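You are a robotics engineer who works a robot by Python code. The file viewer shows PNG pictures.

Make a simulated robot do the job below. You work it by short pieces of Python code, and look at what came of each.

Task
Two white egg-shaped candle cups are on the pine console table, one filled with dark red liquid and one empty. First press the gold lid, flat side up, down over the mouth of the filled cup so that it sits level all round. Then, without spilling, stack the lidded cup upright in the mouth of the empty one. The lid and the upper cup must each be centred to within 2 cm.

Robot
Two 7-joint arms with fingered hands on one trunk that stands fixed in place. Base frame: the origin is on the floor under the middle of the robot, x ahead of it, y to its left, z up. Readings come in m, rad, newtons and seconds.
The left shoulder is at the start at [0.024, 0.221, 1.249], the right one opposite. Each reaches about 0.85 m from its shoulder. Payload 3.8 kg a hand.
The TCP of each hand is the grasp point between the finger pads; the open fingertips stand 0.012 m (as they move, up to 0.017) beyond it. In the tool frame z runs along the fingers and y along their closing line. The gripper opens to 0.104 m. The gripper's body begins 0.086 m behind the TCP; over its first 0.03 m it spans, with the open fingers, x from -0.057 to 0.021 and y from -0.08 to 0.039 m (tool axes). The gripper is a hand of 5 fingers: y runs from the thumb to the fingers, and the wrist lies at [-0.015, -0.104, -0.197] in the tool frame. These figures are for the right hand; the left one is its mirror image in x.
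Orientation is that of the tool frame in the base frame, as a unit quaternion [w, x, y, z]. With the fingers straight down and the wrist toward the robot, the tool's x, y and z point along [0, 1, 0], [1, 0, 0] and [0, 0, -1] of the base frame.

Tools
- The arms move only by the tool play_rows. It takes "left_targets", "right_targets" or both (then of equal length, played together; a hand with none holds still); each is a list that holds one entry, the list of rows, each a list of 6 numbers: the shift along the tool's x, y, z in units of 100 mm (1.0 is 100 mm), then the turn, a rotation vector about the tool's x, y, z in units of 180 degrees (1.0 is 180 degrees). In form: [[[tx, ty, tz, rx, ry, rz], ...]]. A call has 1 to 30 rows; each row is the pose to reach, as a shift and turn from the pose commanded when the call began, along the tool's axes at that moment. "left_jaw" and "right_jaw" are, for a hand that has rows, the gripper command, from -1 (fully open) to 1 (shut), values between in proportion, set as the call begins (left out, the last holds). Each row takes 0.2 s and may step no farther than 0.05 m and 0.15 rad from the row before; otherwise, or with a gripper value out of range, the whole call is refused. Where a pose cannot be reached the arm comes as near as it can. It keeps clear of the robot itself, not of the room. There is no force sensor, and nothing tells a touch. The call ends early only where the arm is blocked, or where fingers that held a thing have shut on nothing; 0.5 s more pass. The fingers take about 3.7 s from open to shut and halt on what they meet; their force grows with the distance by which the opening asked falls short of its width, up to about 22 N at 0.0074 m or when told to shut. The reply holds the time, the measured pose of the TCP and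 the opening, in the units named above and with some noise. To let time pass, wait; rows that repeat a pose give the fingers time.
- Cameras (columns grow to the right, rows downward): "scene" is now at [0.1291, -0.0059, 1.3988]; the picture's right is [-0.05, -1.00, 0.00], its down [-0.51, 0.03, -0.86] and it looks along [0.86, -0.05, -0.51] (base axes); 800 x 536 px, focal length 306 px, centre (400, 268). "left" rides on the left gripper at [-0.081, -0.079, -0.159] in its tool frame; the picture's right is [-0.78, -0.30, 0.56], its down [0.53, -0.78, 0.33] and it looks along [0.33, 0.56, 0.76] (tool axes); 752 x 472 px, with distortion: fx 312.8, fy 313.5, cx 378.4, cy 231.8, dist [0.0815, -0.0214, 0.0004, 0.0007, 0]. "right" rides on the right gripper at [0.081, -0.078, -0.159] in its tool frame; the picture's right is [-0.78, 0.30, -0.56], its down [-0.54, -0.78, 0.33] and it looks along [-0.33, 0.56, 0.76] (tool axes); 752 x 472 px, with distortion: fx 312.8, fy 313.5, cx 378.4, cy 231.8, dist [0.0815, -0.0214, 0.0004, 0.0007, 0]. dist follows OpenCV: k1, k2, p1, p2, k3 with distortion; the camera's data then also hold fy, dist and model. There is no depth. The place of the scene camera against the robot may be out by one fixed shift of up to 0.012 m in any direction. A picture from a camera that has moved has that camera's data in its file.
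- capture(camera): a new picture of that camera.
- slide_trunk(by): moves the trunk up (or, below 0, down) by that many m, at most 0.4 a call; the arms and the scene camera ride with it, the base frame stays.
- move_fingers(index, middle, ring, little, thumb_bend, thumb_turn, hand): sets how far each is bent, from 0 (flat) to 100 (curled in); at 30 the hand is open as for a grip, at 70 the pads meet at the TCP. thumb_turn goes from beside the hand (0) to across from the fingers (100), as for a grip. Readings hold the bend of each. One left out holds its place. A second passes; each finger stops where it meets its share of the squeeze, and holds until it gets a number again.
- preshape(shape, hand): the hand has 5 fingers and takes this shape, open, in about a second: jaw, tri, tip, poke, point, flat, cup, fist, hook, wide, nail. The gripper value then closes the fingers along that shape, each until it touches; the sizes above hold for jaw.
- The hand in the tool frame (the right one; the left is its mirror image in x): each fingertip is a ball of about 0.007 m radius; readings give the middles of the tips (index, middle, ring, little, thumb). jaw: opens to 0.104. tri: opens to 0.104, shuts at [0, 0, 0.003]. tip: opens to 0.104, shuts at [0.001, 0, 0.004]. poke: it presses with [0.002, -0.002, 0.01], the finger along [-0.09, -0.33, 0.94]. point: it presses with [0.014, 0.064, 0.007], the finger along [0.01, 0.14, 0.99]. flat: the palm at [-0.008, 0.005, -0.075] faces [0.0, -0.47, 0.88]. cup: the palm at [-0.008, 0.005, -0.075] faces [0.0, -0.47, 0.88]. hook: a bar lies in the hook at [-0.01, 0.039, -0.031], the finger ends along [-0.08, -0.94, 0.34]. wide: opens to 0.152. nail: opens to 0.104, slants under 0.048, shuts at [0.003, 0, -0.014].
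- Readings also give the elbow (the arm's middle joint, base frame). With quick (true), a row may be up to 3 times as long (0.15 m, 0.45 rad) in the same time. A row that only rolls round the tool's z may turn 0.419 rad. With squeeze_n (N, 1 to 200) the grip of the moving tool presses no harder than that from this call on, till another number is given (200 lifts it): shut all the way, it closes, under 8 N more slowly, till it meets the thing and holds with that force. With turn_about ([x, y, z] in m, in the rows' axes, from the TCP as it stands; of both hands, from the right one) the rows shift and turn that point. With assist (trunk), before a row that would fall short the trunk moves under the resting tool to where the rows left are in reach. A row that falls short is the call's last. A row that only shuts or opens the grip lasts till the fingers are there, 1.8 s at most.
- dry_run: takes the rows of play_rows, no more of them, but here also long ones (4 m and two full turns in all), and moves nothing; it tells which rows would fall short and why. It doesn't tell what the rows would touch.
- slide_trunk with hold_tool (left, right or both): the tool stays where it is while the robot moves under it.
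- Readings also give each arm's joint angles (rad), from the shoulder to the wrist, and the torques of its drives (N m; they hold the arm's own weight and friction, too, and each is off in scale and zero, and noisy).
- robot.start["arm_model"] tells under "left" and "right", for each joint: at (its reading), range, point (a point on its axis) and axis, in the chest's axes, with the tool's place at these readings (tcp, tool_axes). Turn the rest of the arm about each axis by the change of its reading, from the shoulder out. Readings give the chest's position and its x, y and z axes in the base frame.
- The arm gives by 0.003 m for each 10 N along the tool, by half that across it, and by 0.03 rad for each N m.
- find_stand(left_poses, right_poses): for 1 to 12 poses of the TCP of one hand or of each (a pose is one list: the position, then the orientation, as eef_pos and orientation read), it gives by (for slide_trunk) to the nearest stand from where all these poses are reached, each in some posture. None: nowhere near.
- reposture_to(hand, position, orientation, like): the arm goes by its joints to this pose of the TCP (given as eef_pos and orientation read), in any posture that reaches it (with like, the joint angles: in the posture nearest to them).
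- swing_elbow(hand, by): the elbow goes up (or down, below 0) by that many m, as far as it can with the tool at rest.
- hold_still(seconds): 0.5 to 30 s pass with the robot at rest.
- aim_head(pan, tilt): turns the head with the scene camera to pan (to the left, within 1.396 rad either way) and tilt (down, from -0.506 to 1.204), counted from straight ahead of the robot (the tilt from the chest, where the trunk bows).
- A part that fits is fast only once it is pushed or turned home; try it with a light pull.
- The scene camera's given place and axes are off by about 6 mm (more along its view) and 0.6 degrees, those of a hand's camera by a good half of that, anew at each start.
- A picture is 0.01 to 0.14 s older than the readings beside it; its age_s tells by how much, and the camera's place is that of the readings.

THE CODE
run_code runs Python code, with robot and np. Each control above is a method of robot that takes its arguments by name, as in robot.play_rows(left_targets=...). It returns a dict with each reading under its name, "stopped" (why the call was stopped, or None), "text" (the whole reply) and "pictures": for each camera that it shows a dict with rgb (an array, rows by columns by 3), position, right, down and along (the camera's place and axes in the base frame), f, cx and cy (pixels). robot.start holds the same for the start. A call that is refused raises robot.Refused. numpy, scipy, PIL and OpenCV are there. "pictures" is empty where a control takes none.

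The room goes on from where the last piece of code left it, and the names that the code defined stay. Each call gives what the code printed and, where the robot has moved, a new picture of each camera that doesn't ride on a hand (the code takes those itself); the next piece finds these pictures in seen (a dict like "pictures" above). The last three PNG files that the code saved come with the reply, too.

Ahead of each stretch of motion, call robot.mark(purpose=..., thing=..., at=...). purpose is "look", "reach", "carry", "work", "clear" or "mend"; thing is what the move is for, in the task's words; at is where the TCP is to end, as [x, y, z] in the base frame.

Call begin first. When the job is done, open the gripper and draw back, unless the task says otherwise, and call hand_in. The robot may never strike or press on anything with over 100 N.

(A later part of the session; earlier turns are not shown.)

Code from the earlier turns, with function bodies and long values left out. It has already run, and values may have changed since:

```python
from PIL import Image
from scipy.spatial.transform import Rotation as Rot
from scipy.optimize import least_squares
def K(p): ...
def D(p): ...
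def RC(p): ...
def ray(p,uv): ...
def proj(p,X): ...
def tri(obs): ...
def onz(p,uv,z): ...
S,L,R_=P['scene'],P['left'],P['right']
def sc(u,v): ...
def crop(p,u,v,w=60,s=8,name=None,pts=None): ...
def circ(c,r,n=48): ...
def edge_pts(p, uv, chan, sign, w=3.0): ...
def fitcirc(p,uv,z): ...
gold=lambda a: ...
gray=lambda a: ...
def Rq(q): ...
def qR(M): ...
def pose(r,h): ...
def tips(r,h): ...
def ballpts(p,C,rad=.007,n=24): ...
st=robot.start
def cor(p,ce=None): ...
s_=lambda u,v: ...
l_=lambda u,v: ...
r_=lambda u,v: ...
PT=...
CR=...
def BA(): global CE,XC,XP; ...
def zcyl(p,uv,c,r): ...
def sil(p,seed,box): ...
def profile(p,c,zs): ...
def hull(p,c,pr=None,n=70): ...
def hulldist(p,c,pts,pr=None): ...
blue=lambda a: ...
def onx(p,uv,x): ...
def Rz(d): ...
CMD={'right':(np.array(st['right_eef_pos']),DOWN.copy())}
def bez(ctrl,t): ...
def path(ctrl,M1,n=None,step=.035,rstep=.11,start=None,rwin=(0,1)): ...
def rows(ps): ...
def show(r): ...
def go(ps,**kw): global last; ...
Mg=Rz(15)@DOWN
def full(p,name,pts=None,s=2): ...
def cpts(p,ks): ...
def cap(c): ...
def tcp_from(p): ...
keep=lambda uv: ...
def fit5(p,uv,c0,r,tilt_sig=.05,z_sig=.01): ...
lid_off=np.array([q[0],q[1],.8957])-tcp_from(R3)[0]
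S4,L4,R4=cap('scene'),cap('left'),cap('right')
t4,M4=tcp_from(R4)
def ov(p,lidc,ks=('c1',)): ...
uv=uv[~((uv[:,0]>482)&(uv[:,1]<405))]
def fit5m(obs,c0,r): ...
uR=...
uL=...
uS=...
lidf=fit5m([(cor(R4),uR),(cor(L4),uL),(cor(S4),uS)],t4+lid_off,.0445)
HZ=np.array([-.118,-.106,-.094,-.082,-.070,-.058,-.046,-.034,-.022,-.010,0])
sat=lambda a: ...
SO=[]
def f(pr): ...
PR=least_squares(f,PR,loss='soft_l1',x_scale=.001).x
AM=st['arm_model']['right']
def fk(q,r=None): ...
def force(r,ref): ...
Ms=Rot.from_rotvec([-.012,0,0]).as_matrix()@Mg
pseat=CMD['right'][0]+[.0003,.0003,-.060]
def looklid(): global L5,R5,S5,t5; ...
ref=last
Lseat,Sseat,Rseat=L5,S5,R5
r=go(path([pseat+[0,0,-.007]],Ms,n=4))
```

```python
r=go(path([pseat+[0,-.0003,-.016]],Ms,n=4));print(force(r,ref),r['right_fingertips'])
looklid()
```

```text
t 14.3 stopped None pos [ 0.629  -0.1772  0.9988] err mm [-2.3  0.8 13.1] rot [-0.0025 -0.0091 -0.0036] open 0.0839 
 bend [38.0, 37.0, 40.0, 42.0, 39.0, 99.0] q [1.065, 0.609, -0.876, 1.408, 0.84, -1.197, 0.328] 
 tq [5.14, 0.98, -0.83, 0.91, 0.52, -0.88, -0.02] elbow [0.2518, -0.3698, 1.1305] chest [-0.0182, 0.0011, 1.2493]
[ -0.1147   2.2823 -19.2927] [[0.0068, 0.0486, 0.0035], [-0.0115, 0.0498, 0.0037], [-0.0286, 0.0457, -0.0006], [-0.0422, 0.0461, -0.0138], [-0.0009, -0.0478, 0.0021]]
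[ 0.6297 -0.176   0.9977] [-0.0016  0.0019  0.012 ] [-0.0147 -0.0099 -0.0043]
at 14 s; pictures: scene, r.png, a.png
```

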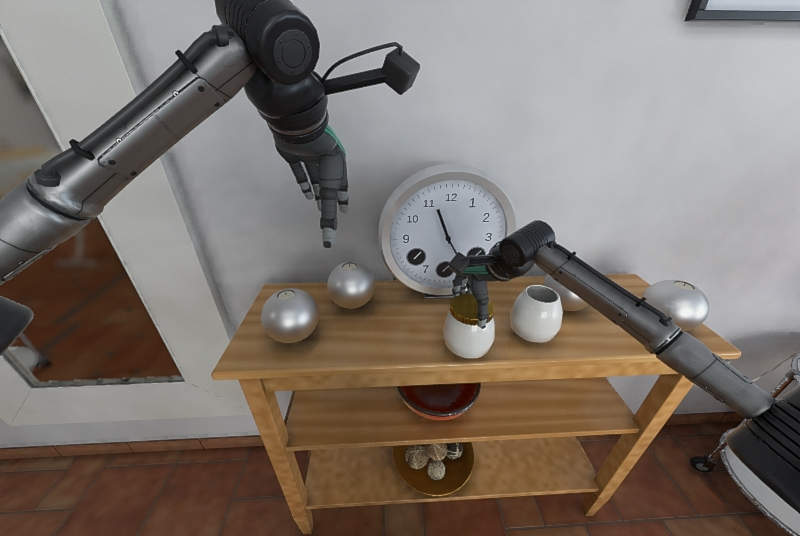

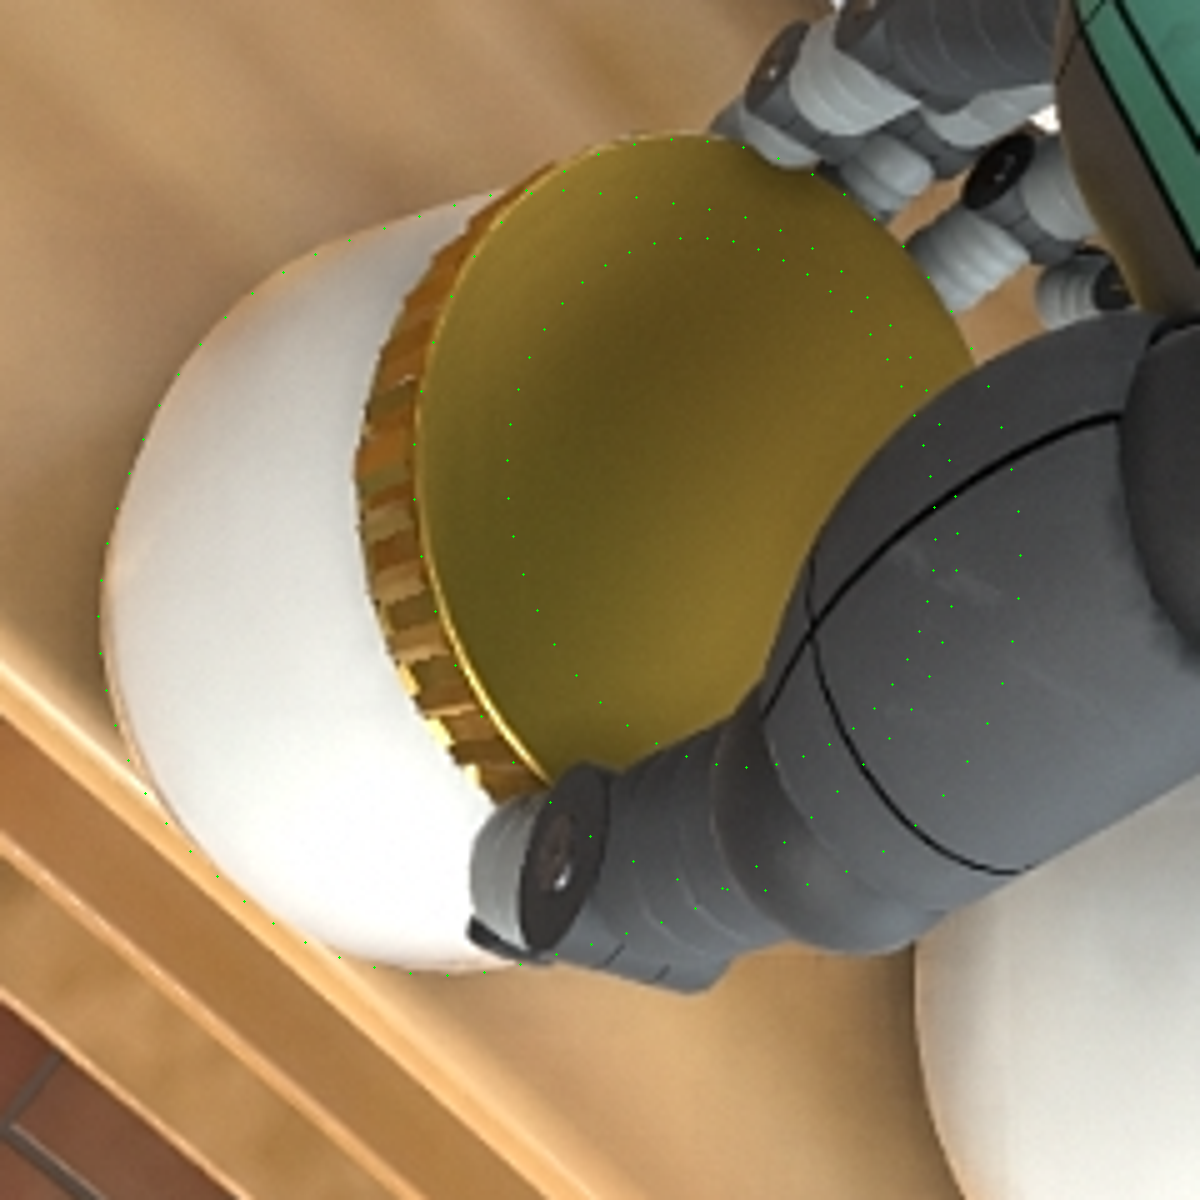

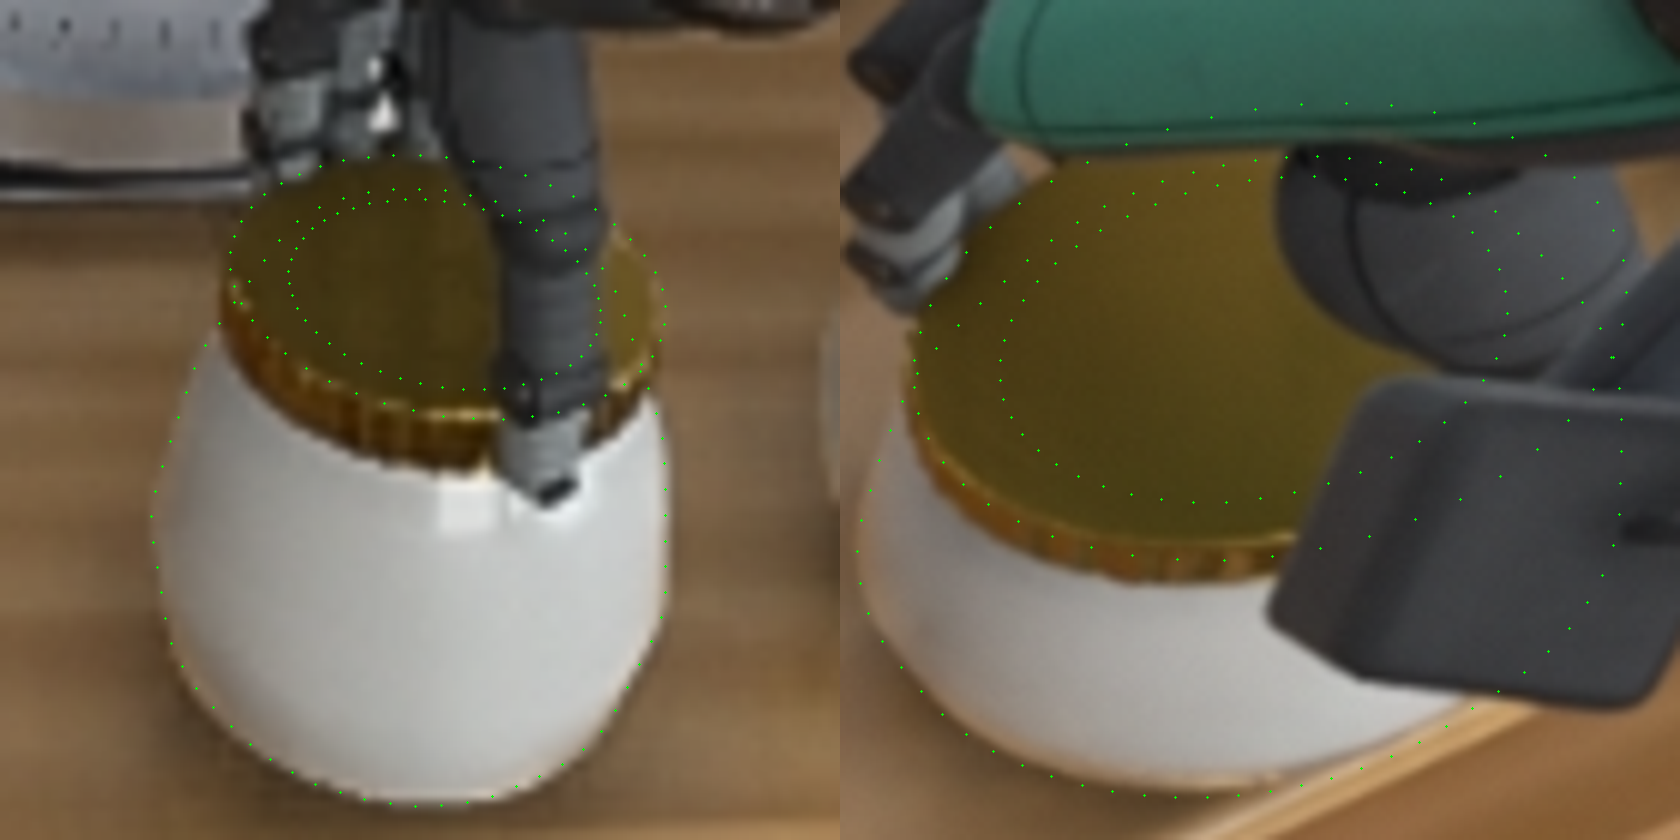

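```python
Rpress,Lpress,Spress=R5,L5,S5
robot.mark(purpose='work',thing='gold lid',at=(pseat+[0,0,.002]).tolist())
r=go(path([pseat+[0,0,.003]],Ms,n=6));print(force(r,ref),r['right_fingertips'])
looklid()
Image.fromarray(np.hstack([crop(Rpress,335,310,100,4),crop(R5,335,310,100,4)])).save('r.png')
```

```text
t 15.9 stopped None pos [ 0.6291 -0.1776  1.006 ] err mm [-2.2  0.1  1.3] rot [-0.0024  0.0009 -0.0036] open 0.0829 
 bend [38.0, 37.0, 40.0, 42.0, 41.0, 99.0] q [1.075, 0.613, -0.869, 1.421, 0.852, -1.225, 0.326] 
 tq [15.86, 2.2, 7.01, 4.33, -0.33, 0.84, 0.12] elbow [0.2532, -0.3708, 1.1344] chest [-0.015, -0.0015, 1.2502]
[ 0.0054 -0.0775 -0.0965] [[0.0068, 0.0486, 0.0035], [-0.011, 0.0507, 0.0031], [-0.0286, 0.0457, -0.0006], [-0.0422, 0.0461, -0.0138], [-0.0003, -0.048, 0.0025]]
[ 0.6279 -0.1773  1.0049] [-0.0034  0.0004  0.0002] [-0.0164 -0.0008 -0.0014]
at 16 s; pictures: scene, a.png, r.png
```

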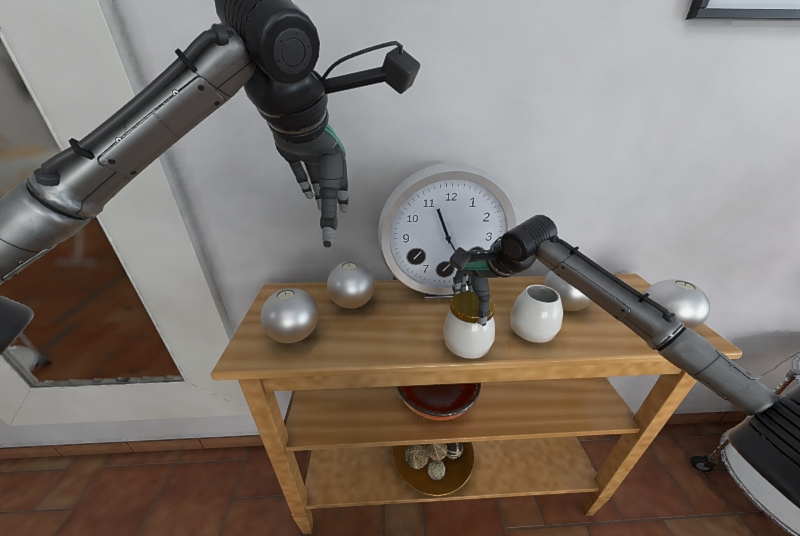

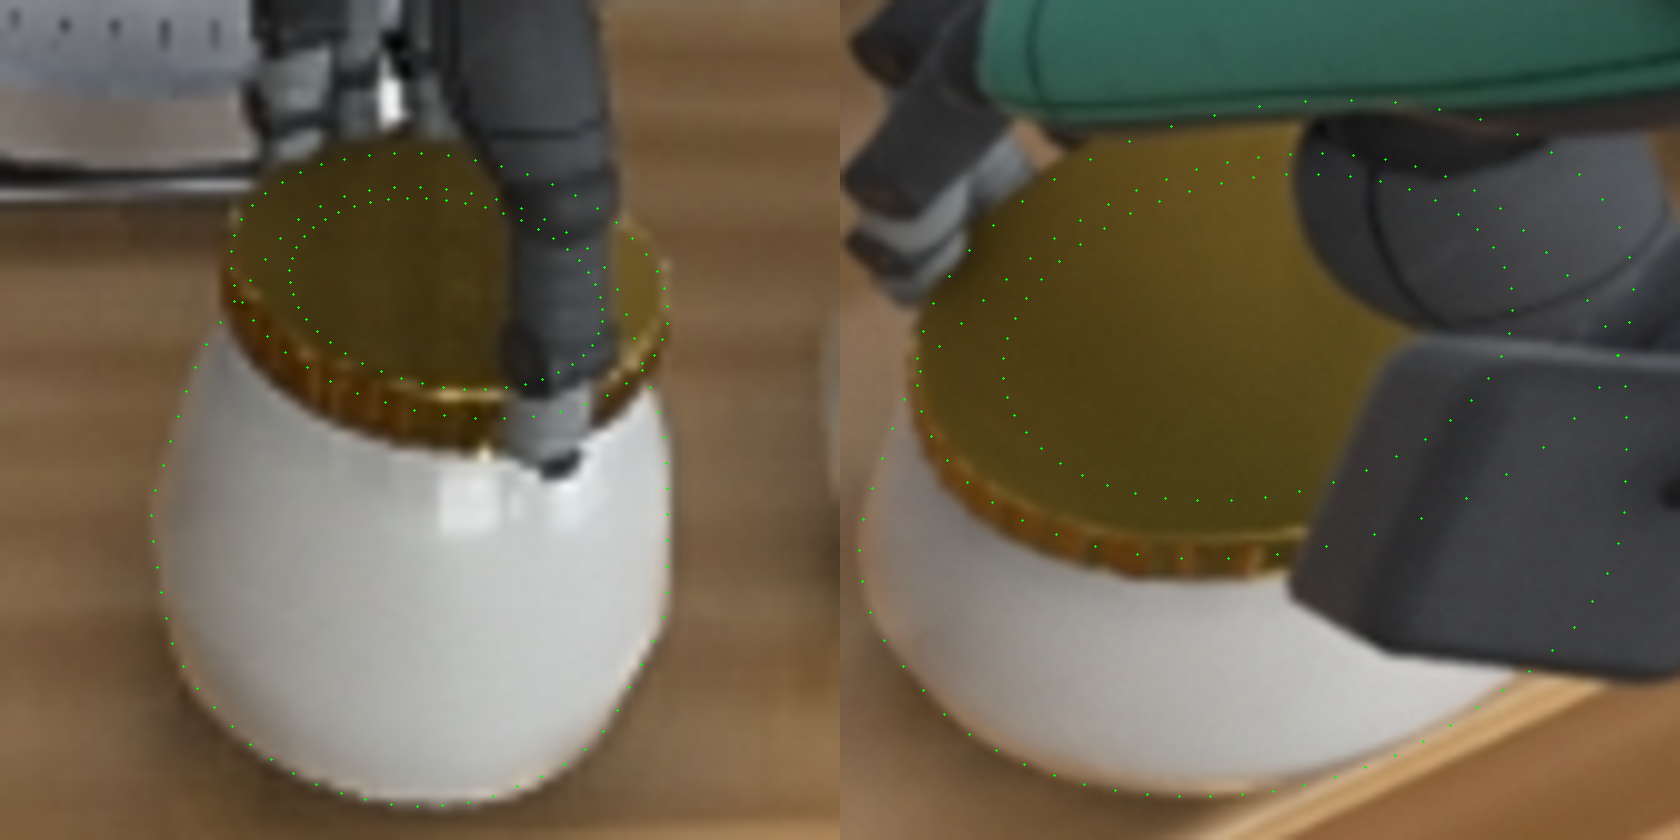

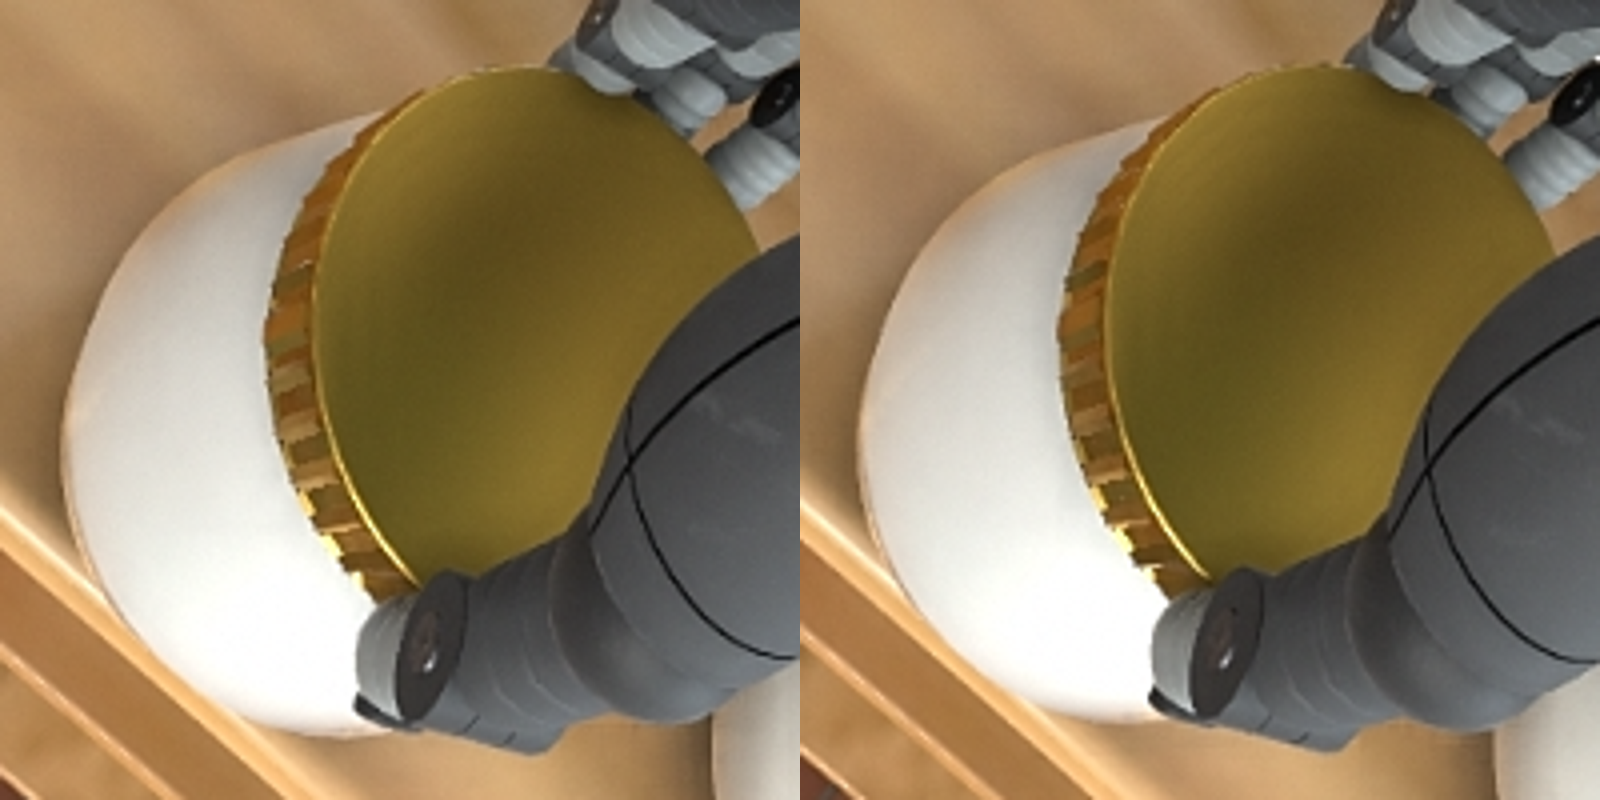

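```python
Rup,Lup,Sup=R5,L5,S5
def lidcup(Sx,Lx,Rx,c,l0,name=None):
    obs=[]
    for p in (Sx,Lx,Rx):
        q=cor(p);n=p['name']
        e=edge_pts(q,hull(q,c,n=100),gray,-1,4 if n=='right' else 2.5)
        lu=proj(q,circ(l0,.0445,72))
        if n=='scene':
            e=e[e[:,1]>322];lu=edge_pts(q,lu,gold,-1,1.2);lu=lu[(lu[:,1]>309)&((lu[:,0]<476)|(lu[:,0]>490))]
        elif n=='left':
            e=e[(e[:,1]>165)&(e[:,0]<672)];lu=edge_pts(q,lu,gold,-1,3);lu=lu[(lu[:,1]>148)&(lu[:,0]<660)]
        else:
            e=e[(e[:,0]<318)&~((e[:,1]>335)&(e[:,0]<295))];lu=edge_pts(q,lu,gold,-1,4)
            lu=lu[((lu[:,0]<365)&(lu[:,1]<352))|((lu[:,0]>395)&(lu[:,1]<270))]
        obs.append((q,e,lu))
    def f(x):
        n=np.array([x[3],x[4],1.]);n/=np.linalg.norm(n);res=[x[5:]/.0015]
        for i,(q,e,lu) in enumerate(obs):
            q=dict(q);q['position']=q['position']+x[5+3*i:8+3*i]
            res.append(hulldist(q,c,e)/.5)
            d=ray(q,lu);o=q['position'];t=((x[:3]-o)@n)/(d@n);Y=o+d*t[:,None]
            res.append((np.linalg.norm(Y-x[:3],axis=1)-.0446)*q['f']/t/.5)
        return np.concatenate(res)
    o=least_squares(f,np.r_[l0,np.zeros(11)],loss='soft_l1',x_scale=.001);sd=np.sqrt(np.diag(np.linalg.inv(o.jac.T@o.jac)))
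    print('lid-cup mm',((o.x[:3]-c[:3])*1e3).round(1),'tilt',o.x[3:5],'sd',sd[:5],'cost',round(o.cost,1))
    if name:Image.fromarray(np.hstack([crop(Sx,470,320,40,7,pts=np.vstack(obs[0][1:])),crop(Lx,660,160,70,4,pts=np.vstack(obs[1][1:])),crop(Rx,335,310,93,3,pts=np.vstack(obs[2][1:]))[np.r_[0:558,0,0]]])).save(name)
    return o.x
c=XC['c1'][:3]
lidcup(Sseat,Lseat,Rseat,c,c+[.001,0,.004]);lidcup(Spress,Lpress,Rpress,c,c+[0,.0005,.003],'a.png');lidcup(Sup,Lup,Rup,c,c+[0,0,.008]);
```

```text
lid-cup mm [ 1.1 -0.7  0.6] tilt [ 0.0089 -0.0064] sd [0.0005 0.0002 0.0006 0.0084 0.0093] cost 51.0
lid-cup mm [ 1.   0.3 -0.7] tilt [0.0118 0.0027] sd [0.0005 0.0002 0.0007 0.0088 0.0107] cost 88.3
lid-cup mm [0.1 0.6 5.8] tilt [ 0.0049 -0.0127] sd [0.0005 0.0002 0.0007 0.0088 0.0107] cost 56.8
at 16 s; pictures: a.png
```

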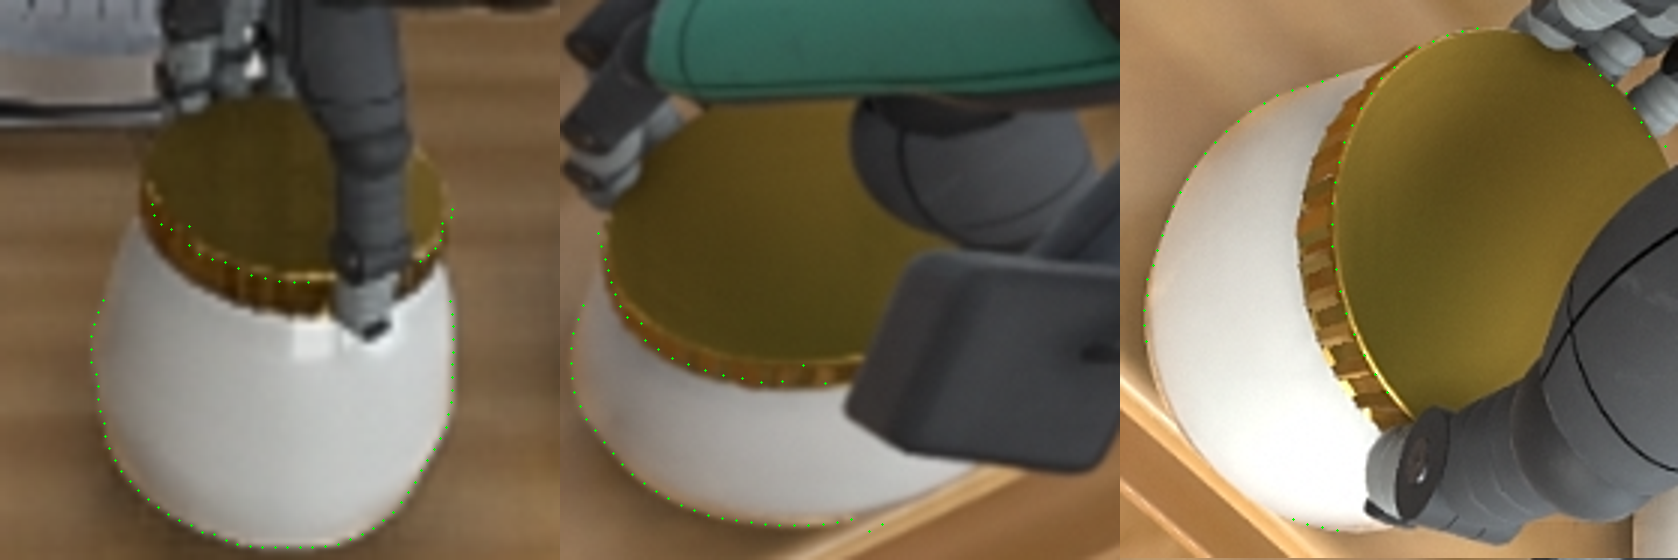

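```python
robot.mark(purpose='work',thing='gold lid',at=(pseat+[0,0,-.003]).tolist())
pseat2=pseat+[-.0007,-.0003,0]
up=path([pseat2+[0,0,.028]],Ms,n=4)
dn=path([pseat2+[0,0,-.016]],Ms,n=10,start=up[-1])
r=go(up+dn);print(force(r,ref),r['right_fingertips'])
looklid();lidcup(S5,L5,R5,c,c+[0,.0005,.003]);
```

```text
t 19.1 stopped None pos [ 0.63   -0.1775  1.0005] err mm [-0.6  0.5 14.8] rot [-0.0021 -0.0119 -0.0007] open 0.0828 
 bend [38.0, 37.0, 40.0, 42.0, 40.0, 99.0] q [1.068, 0.614, -0.887, 1.407, 0.848, -1.185, 0.328] 
 tq [4.83, 2.58, -0.7, 0.03, 0.06, -1.05, -0.13] elbow [0.2466, -0.3705, 1.1288] chest [-0.0177, 0.0013, 1.2495]
[  0.7218   0.1072 -19.8242] [[0.0068, 0.0486, 0.0035], [-0.0108, 0.0504, 0.0022], [-0.0283, 0.0466, 0.0004], [-0.0422, 0.0461, -0.0138], [-0.0016, -0.0482, 0.003]]
[ 0.6292 -0.1763  0.9987] [-0.0013  0.0017  0.013 ] [-0.0146 -0.0112 -0.0019]
lid-cup mm [ 1.7  0.1 -1.1] tilt [ 0.003  -0.0238] sd [0.0005 0.0002 0.0006 0.0083 0.0094] cost 56.6
at 19 s; pictures: scene, r.png, a.png
```

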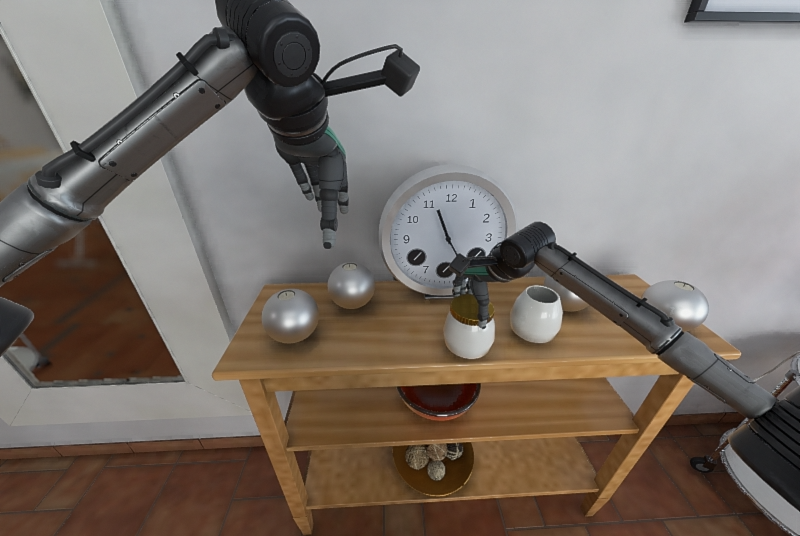

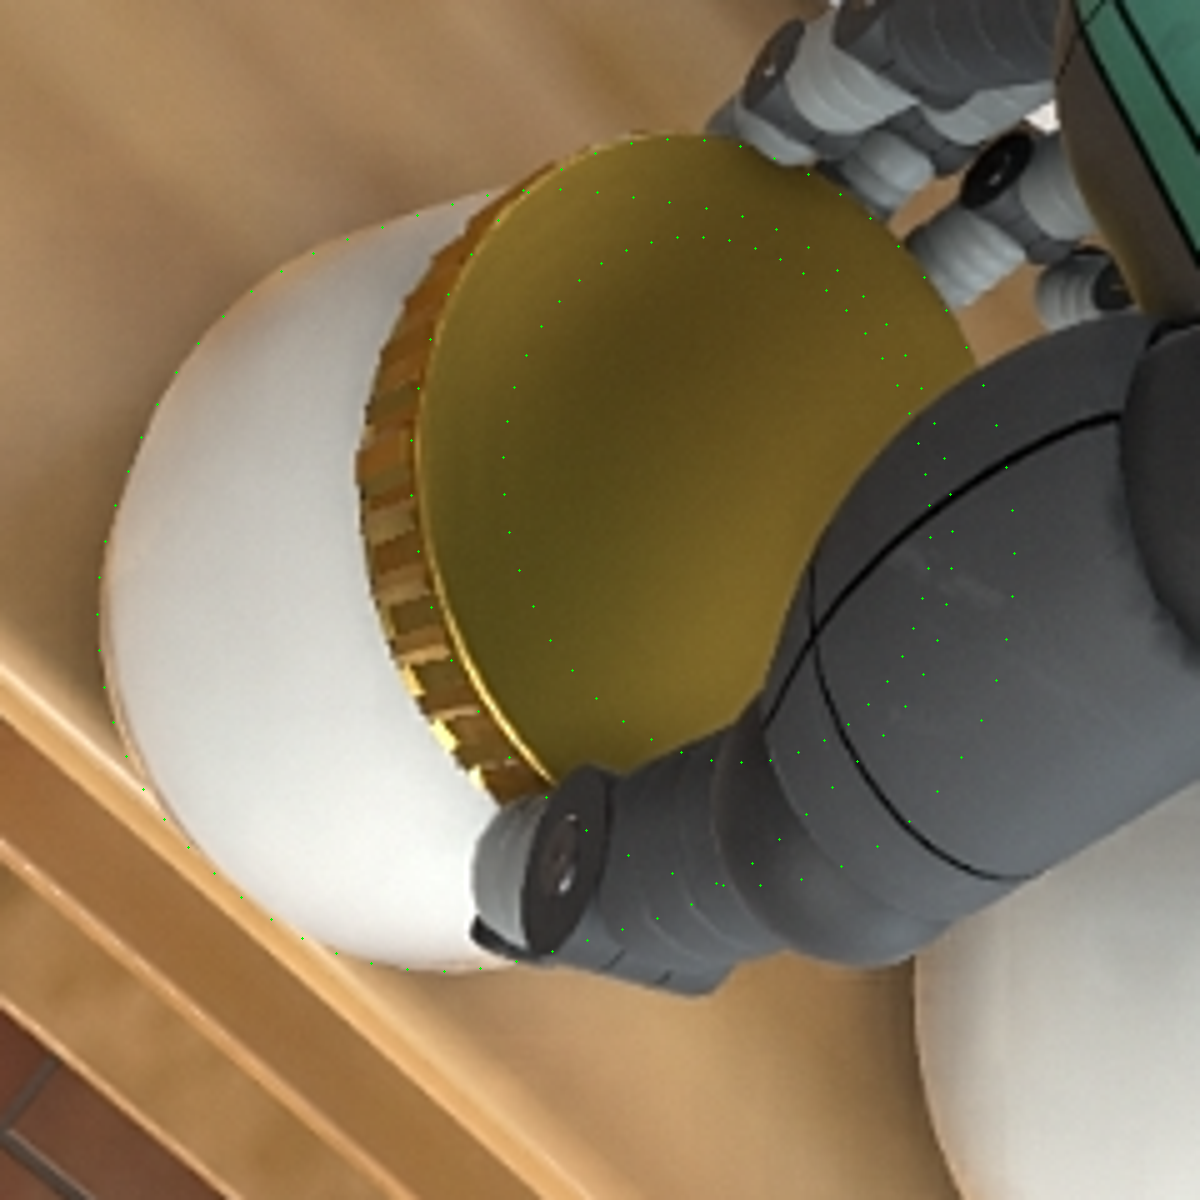

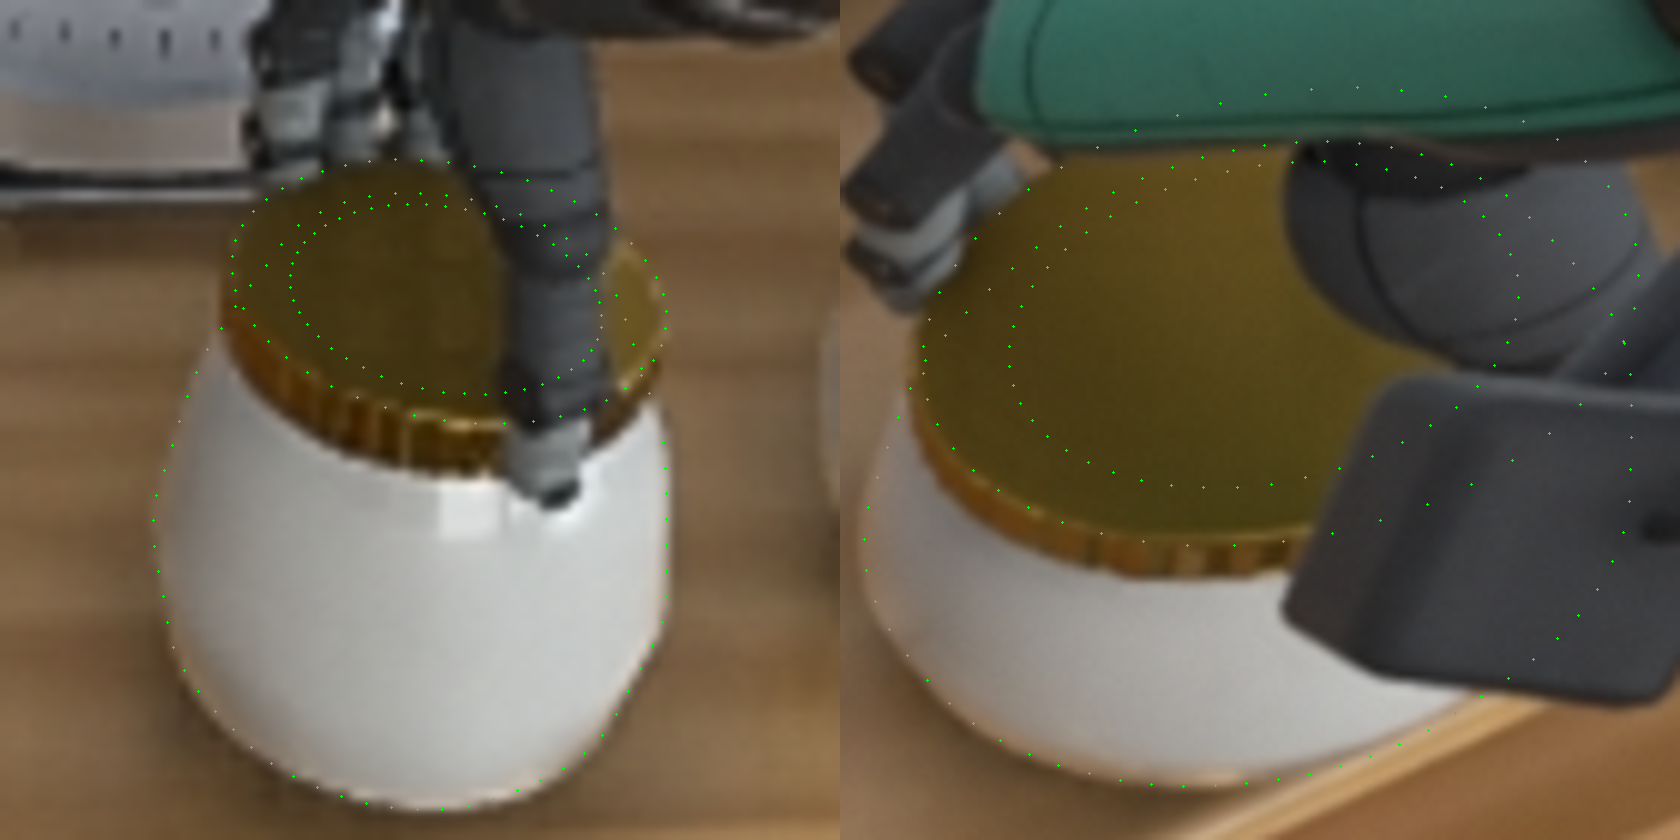

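```python
r=go(path([pseat2+[0,0,-.026]],Ms,n=4));print(force(r,ref),r['right_fingertips'])
looklid();lidcup(S5,L5,R5,c,c+[0,.0005,.003]);
```

```text
t 20.4 stopped None pos [ 0.6303 -0.1759  0.9867] err mm [-0.3  2.1 11. ] rot [ 0.0012 -0.0043  0.002 ] open 0.0815 
 bend [39.0, 38.0, 40.0, 42.0, 40.0, 98.0] q [1.051, 0.614, -0.89, 1.401, 0.846, -1.169, 0.326] 
 tq [9.13, 3.12, 2.66, 0.62, -0.56, -0.04, -0.13] elbow [0.2457, -0.368, 1.1284] chest [-0.0169, 0.0003, 1.251]
[  3.4988  -0.9847 -13.2918] [[0.0061, 0.0463, 0.0039], [-0.012, 0.0483, 0.004], [-0.0283, 0.0466, 0.0004], [-0.0422, 0.0461, -0.0138], [0.001, -0.0464, 0.0028]]
[ 0.6294 -0.1774  0.9846] [-0.0012  0.0006  0.0089] [-0.0104 -0.0038 -0.0014]
lid-cup mm [-1.7  0.5  3.6] tilt [-0.0085  0.0599] sd [0.0007 0.0002 0.0009 0.0098 0.0121] cost 146.2
at 20 s; pictures: scene, r.png, a.png
```

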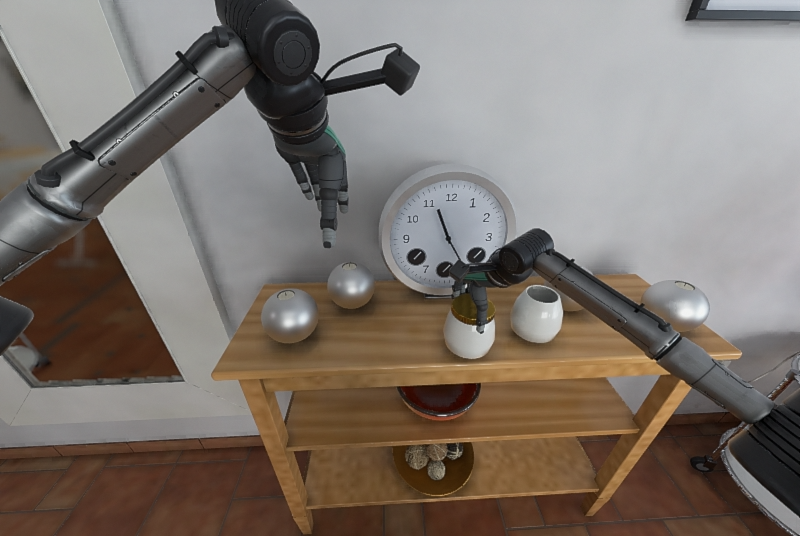

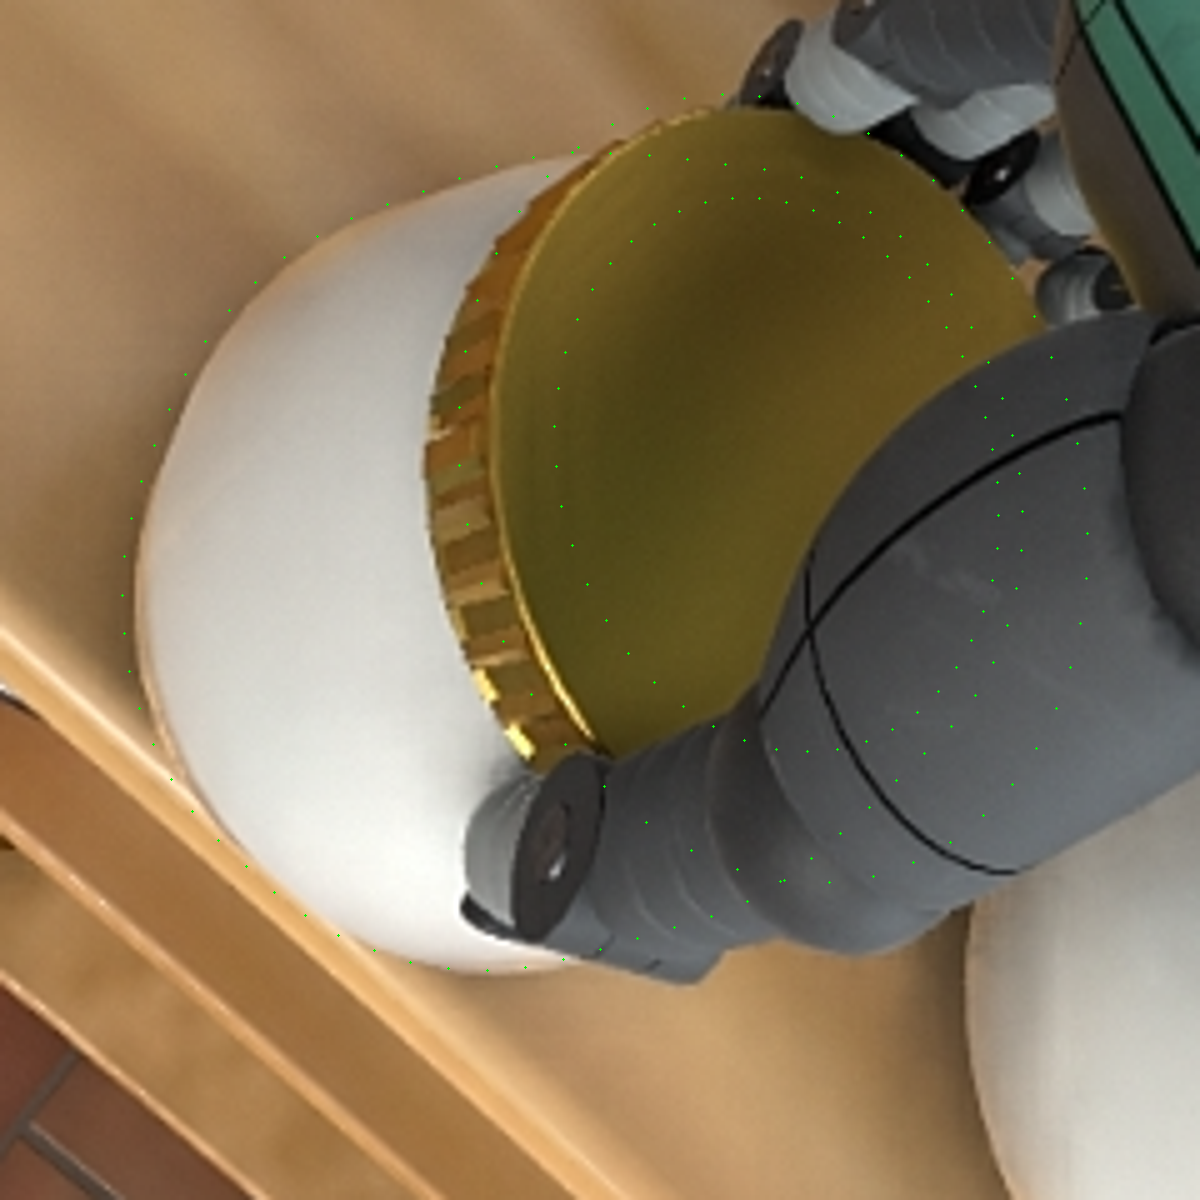

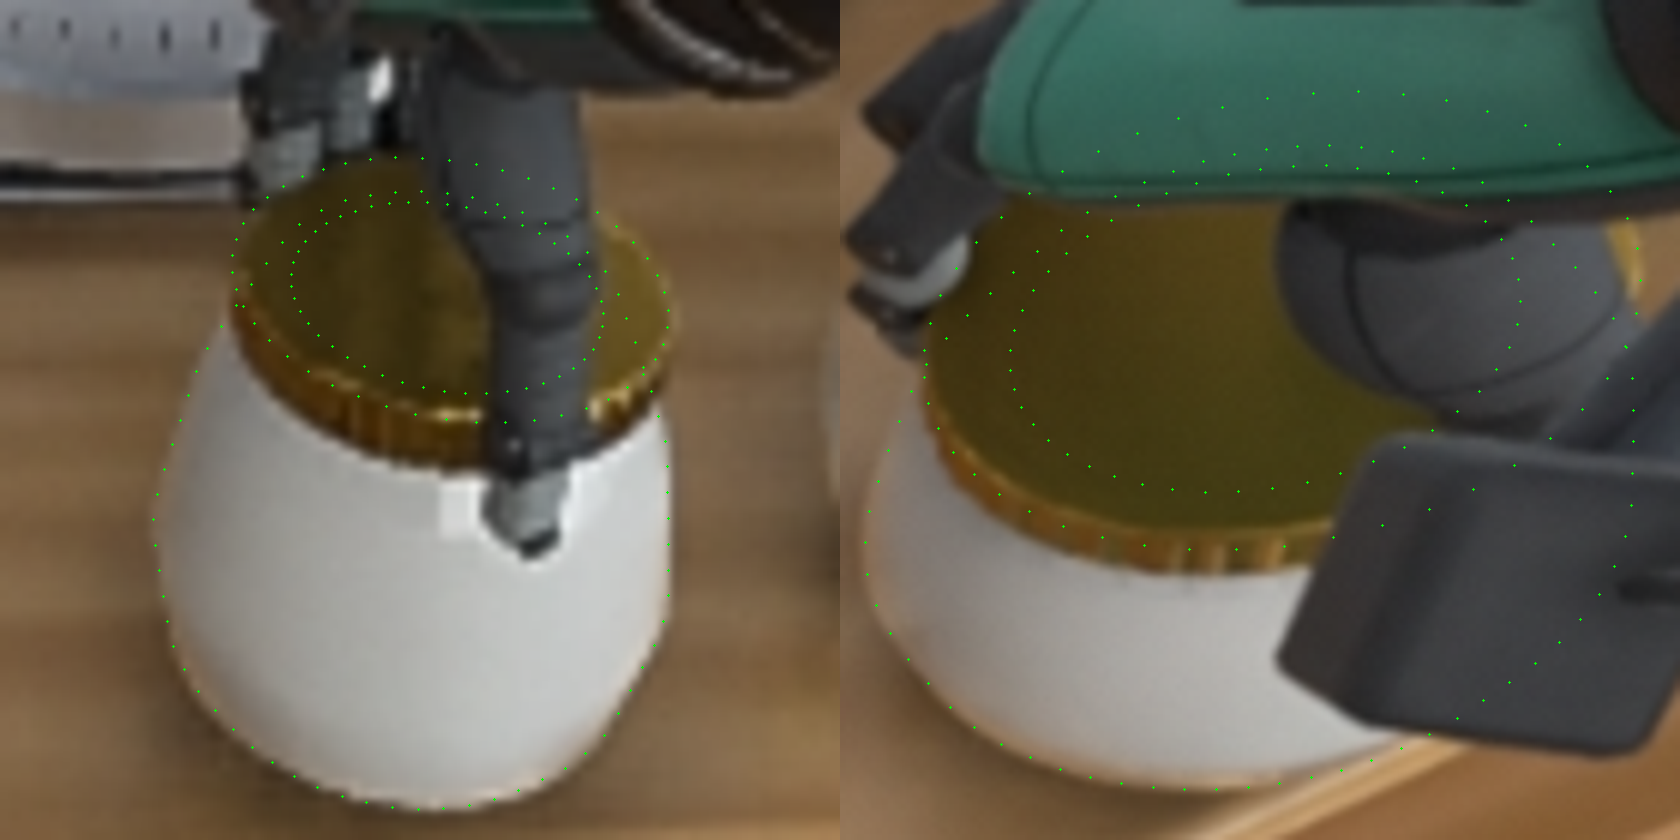

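```python
pr=np.array([.6303,-.1782,1.0000])
robot.mark(purpose='mend',thing='gold lid',at=pr.tolist())
r=go(path([np.array([.6306,-.1778,.9852])],Ms,n=3));print(force(r,ref))
r=go([CMD['right']]*3+path([pr],Ms,n=4),right_jaw=-.93);print(force(r,ref),r['right_fingertips'])
looklid();lidcup(S5,L5,R5,c,c+[0,.0,.003]);
Sfree,Lfree,Rfree=S5,L5,R5
```

```text
t 21.4 stopped None pos [ 0.63   -0.1771  0.9874] err mm [-0.6  0.7  2.2] rot [0.002  0.0001 0.002 ] open 0.0815 
 bend [39.0, 38.0, 39.0, 42.0, 39.0, 98.0] q [1.054, 0.613, -0.89, 1.4, 0.848, -1.176, 0.325] 
 tq [15.13, 3.57, 6.6, 3.48, -0.76, 0.9, 0.0] elbow [0.2458, -0.3702, 1.1282] chest [-0.0163, 0.0009, 1.2511]
[ 2.253  -1.2537 -2.1198]
t 24.4 stopped None pos [ 0.6296 -0.1774  1.0018] err mm [-0.7  0.8  1.8] rot [ 0.002   0.0001 -0.0008] open 0.0959 
 bend [31.0, 31.0, 31.0, 35.0, 35.0, 98.0] q [1.073, 0.616, -0.88, 1.41, 0.857, -1.204, 0.325] 
 tq [16.97, 1.5, 6.39, 3.68, -0.27, 0.88, 0.03] elbow [0.2458, -0.3722, 1.1332] chest [-0.016, 0.0006, 1.2512]
[ 0.8946  0.2369 -1.2336] [[0.0063, 0.0562, 0.0034], [-0.0107, 0.0571, 0.0041], [-0.0266, 0.0581, 0.0006], [-0.0429, 0.0533, -0.0165], [0.0001, -0.0583, 0.0023]]
[ 0.6297 -0.1791  1.0006] [-0.0006 -0.0009  0.0006] [-0.0125 -0.0006 -0.0005]
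lid-cup mm [-1.  -0.9  0.6] tilt [0.0029 0.011 ] sd [0.0005 0.0002 0.0008 0.0113 0.0126] cost 91.6
at 24 s; pictures: scene, r.png, a.png
```

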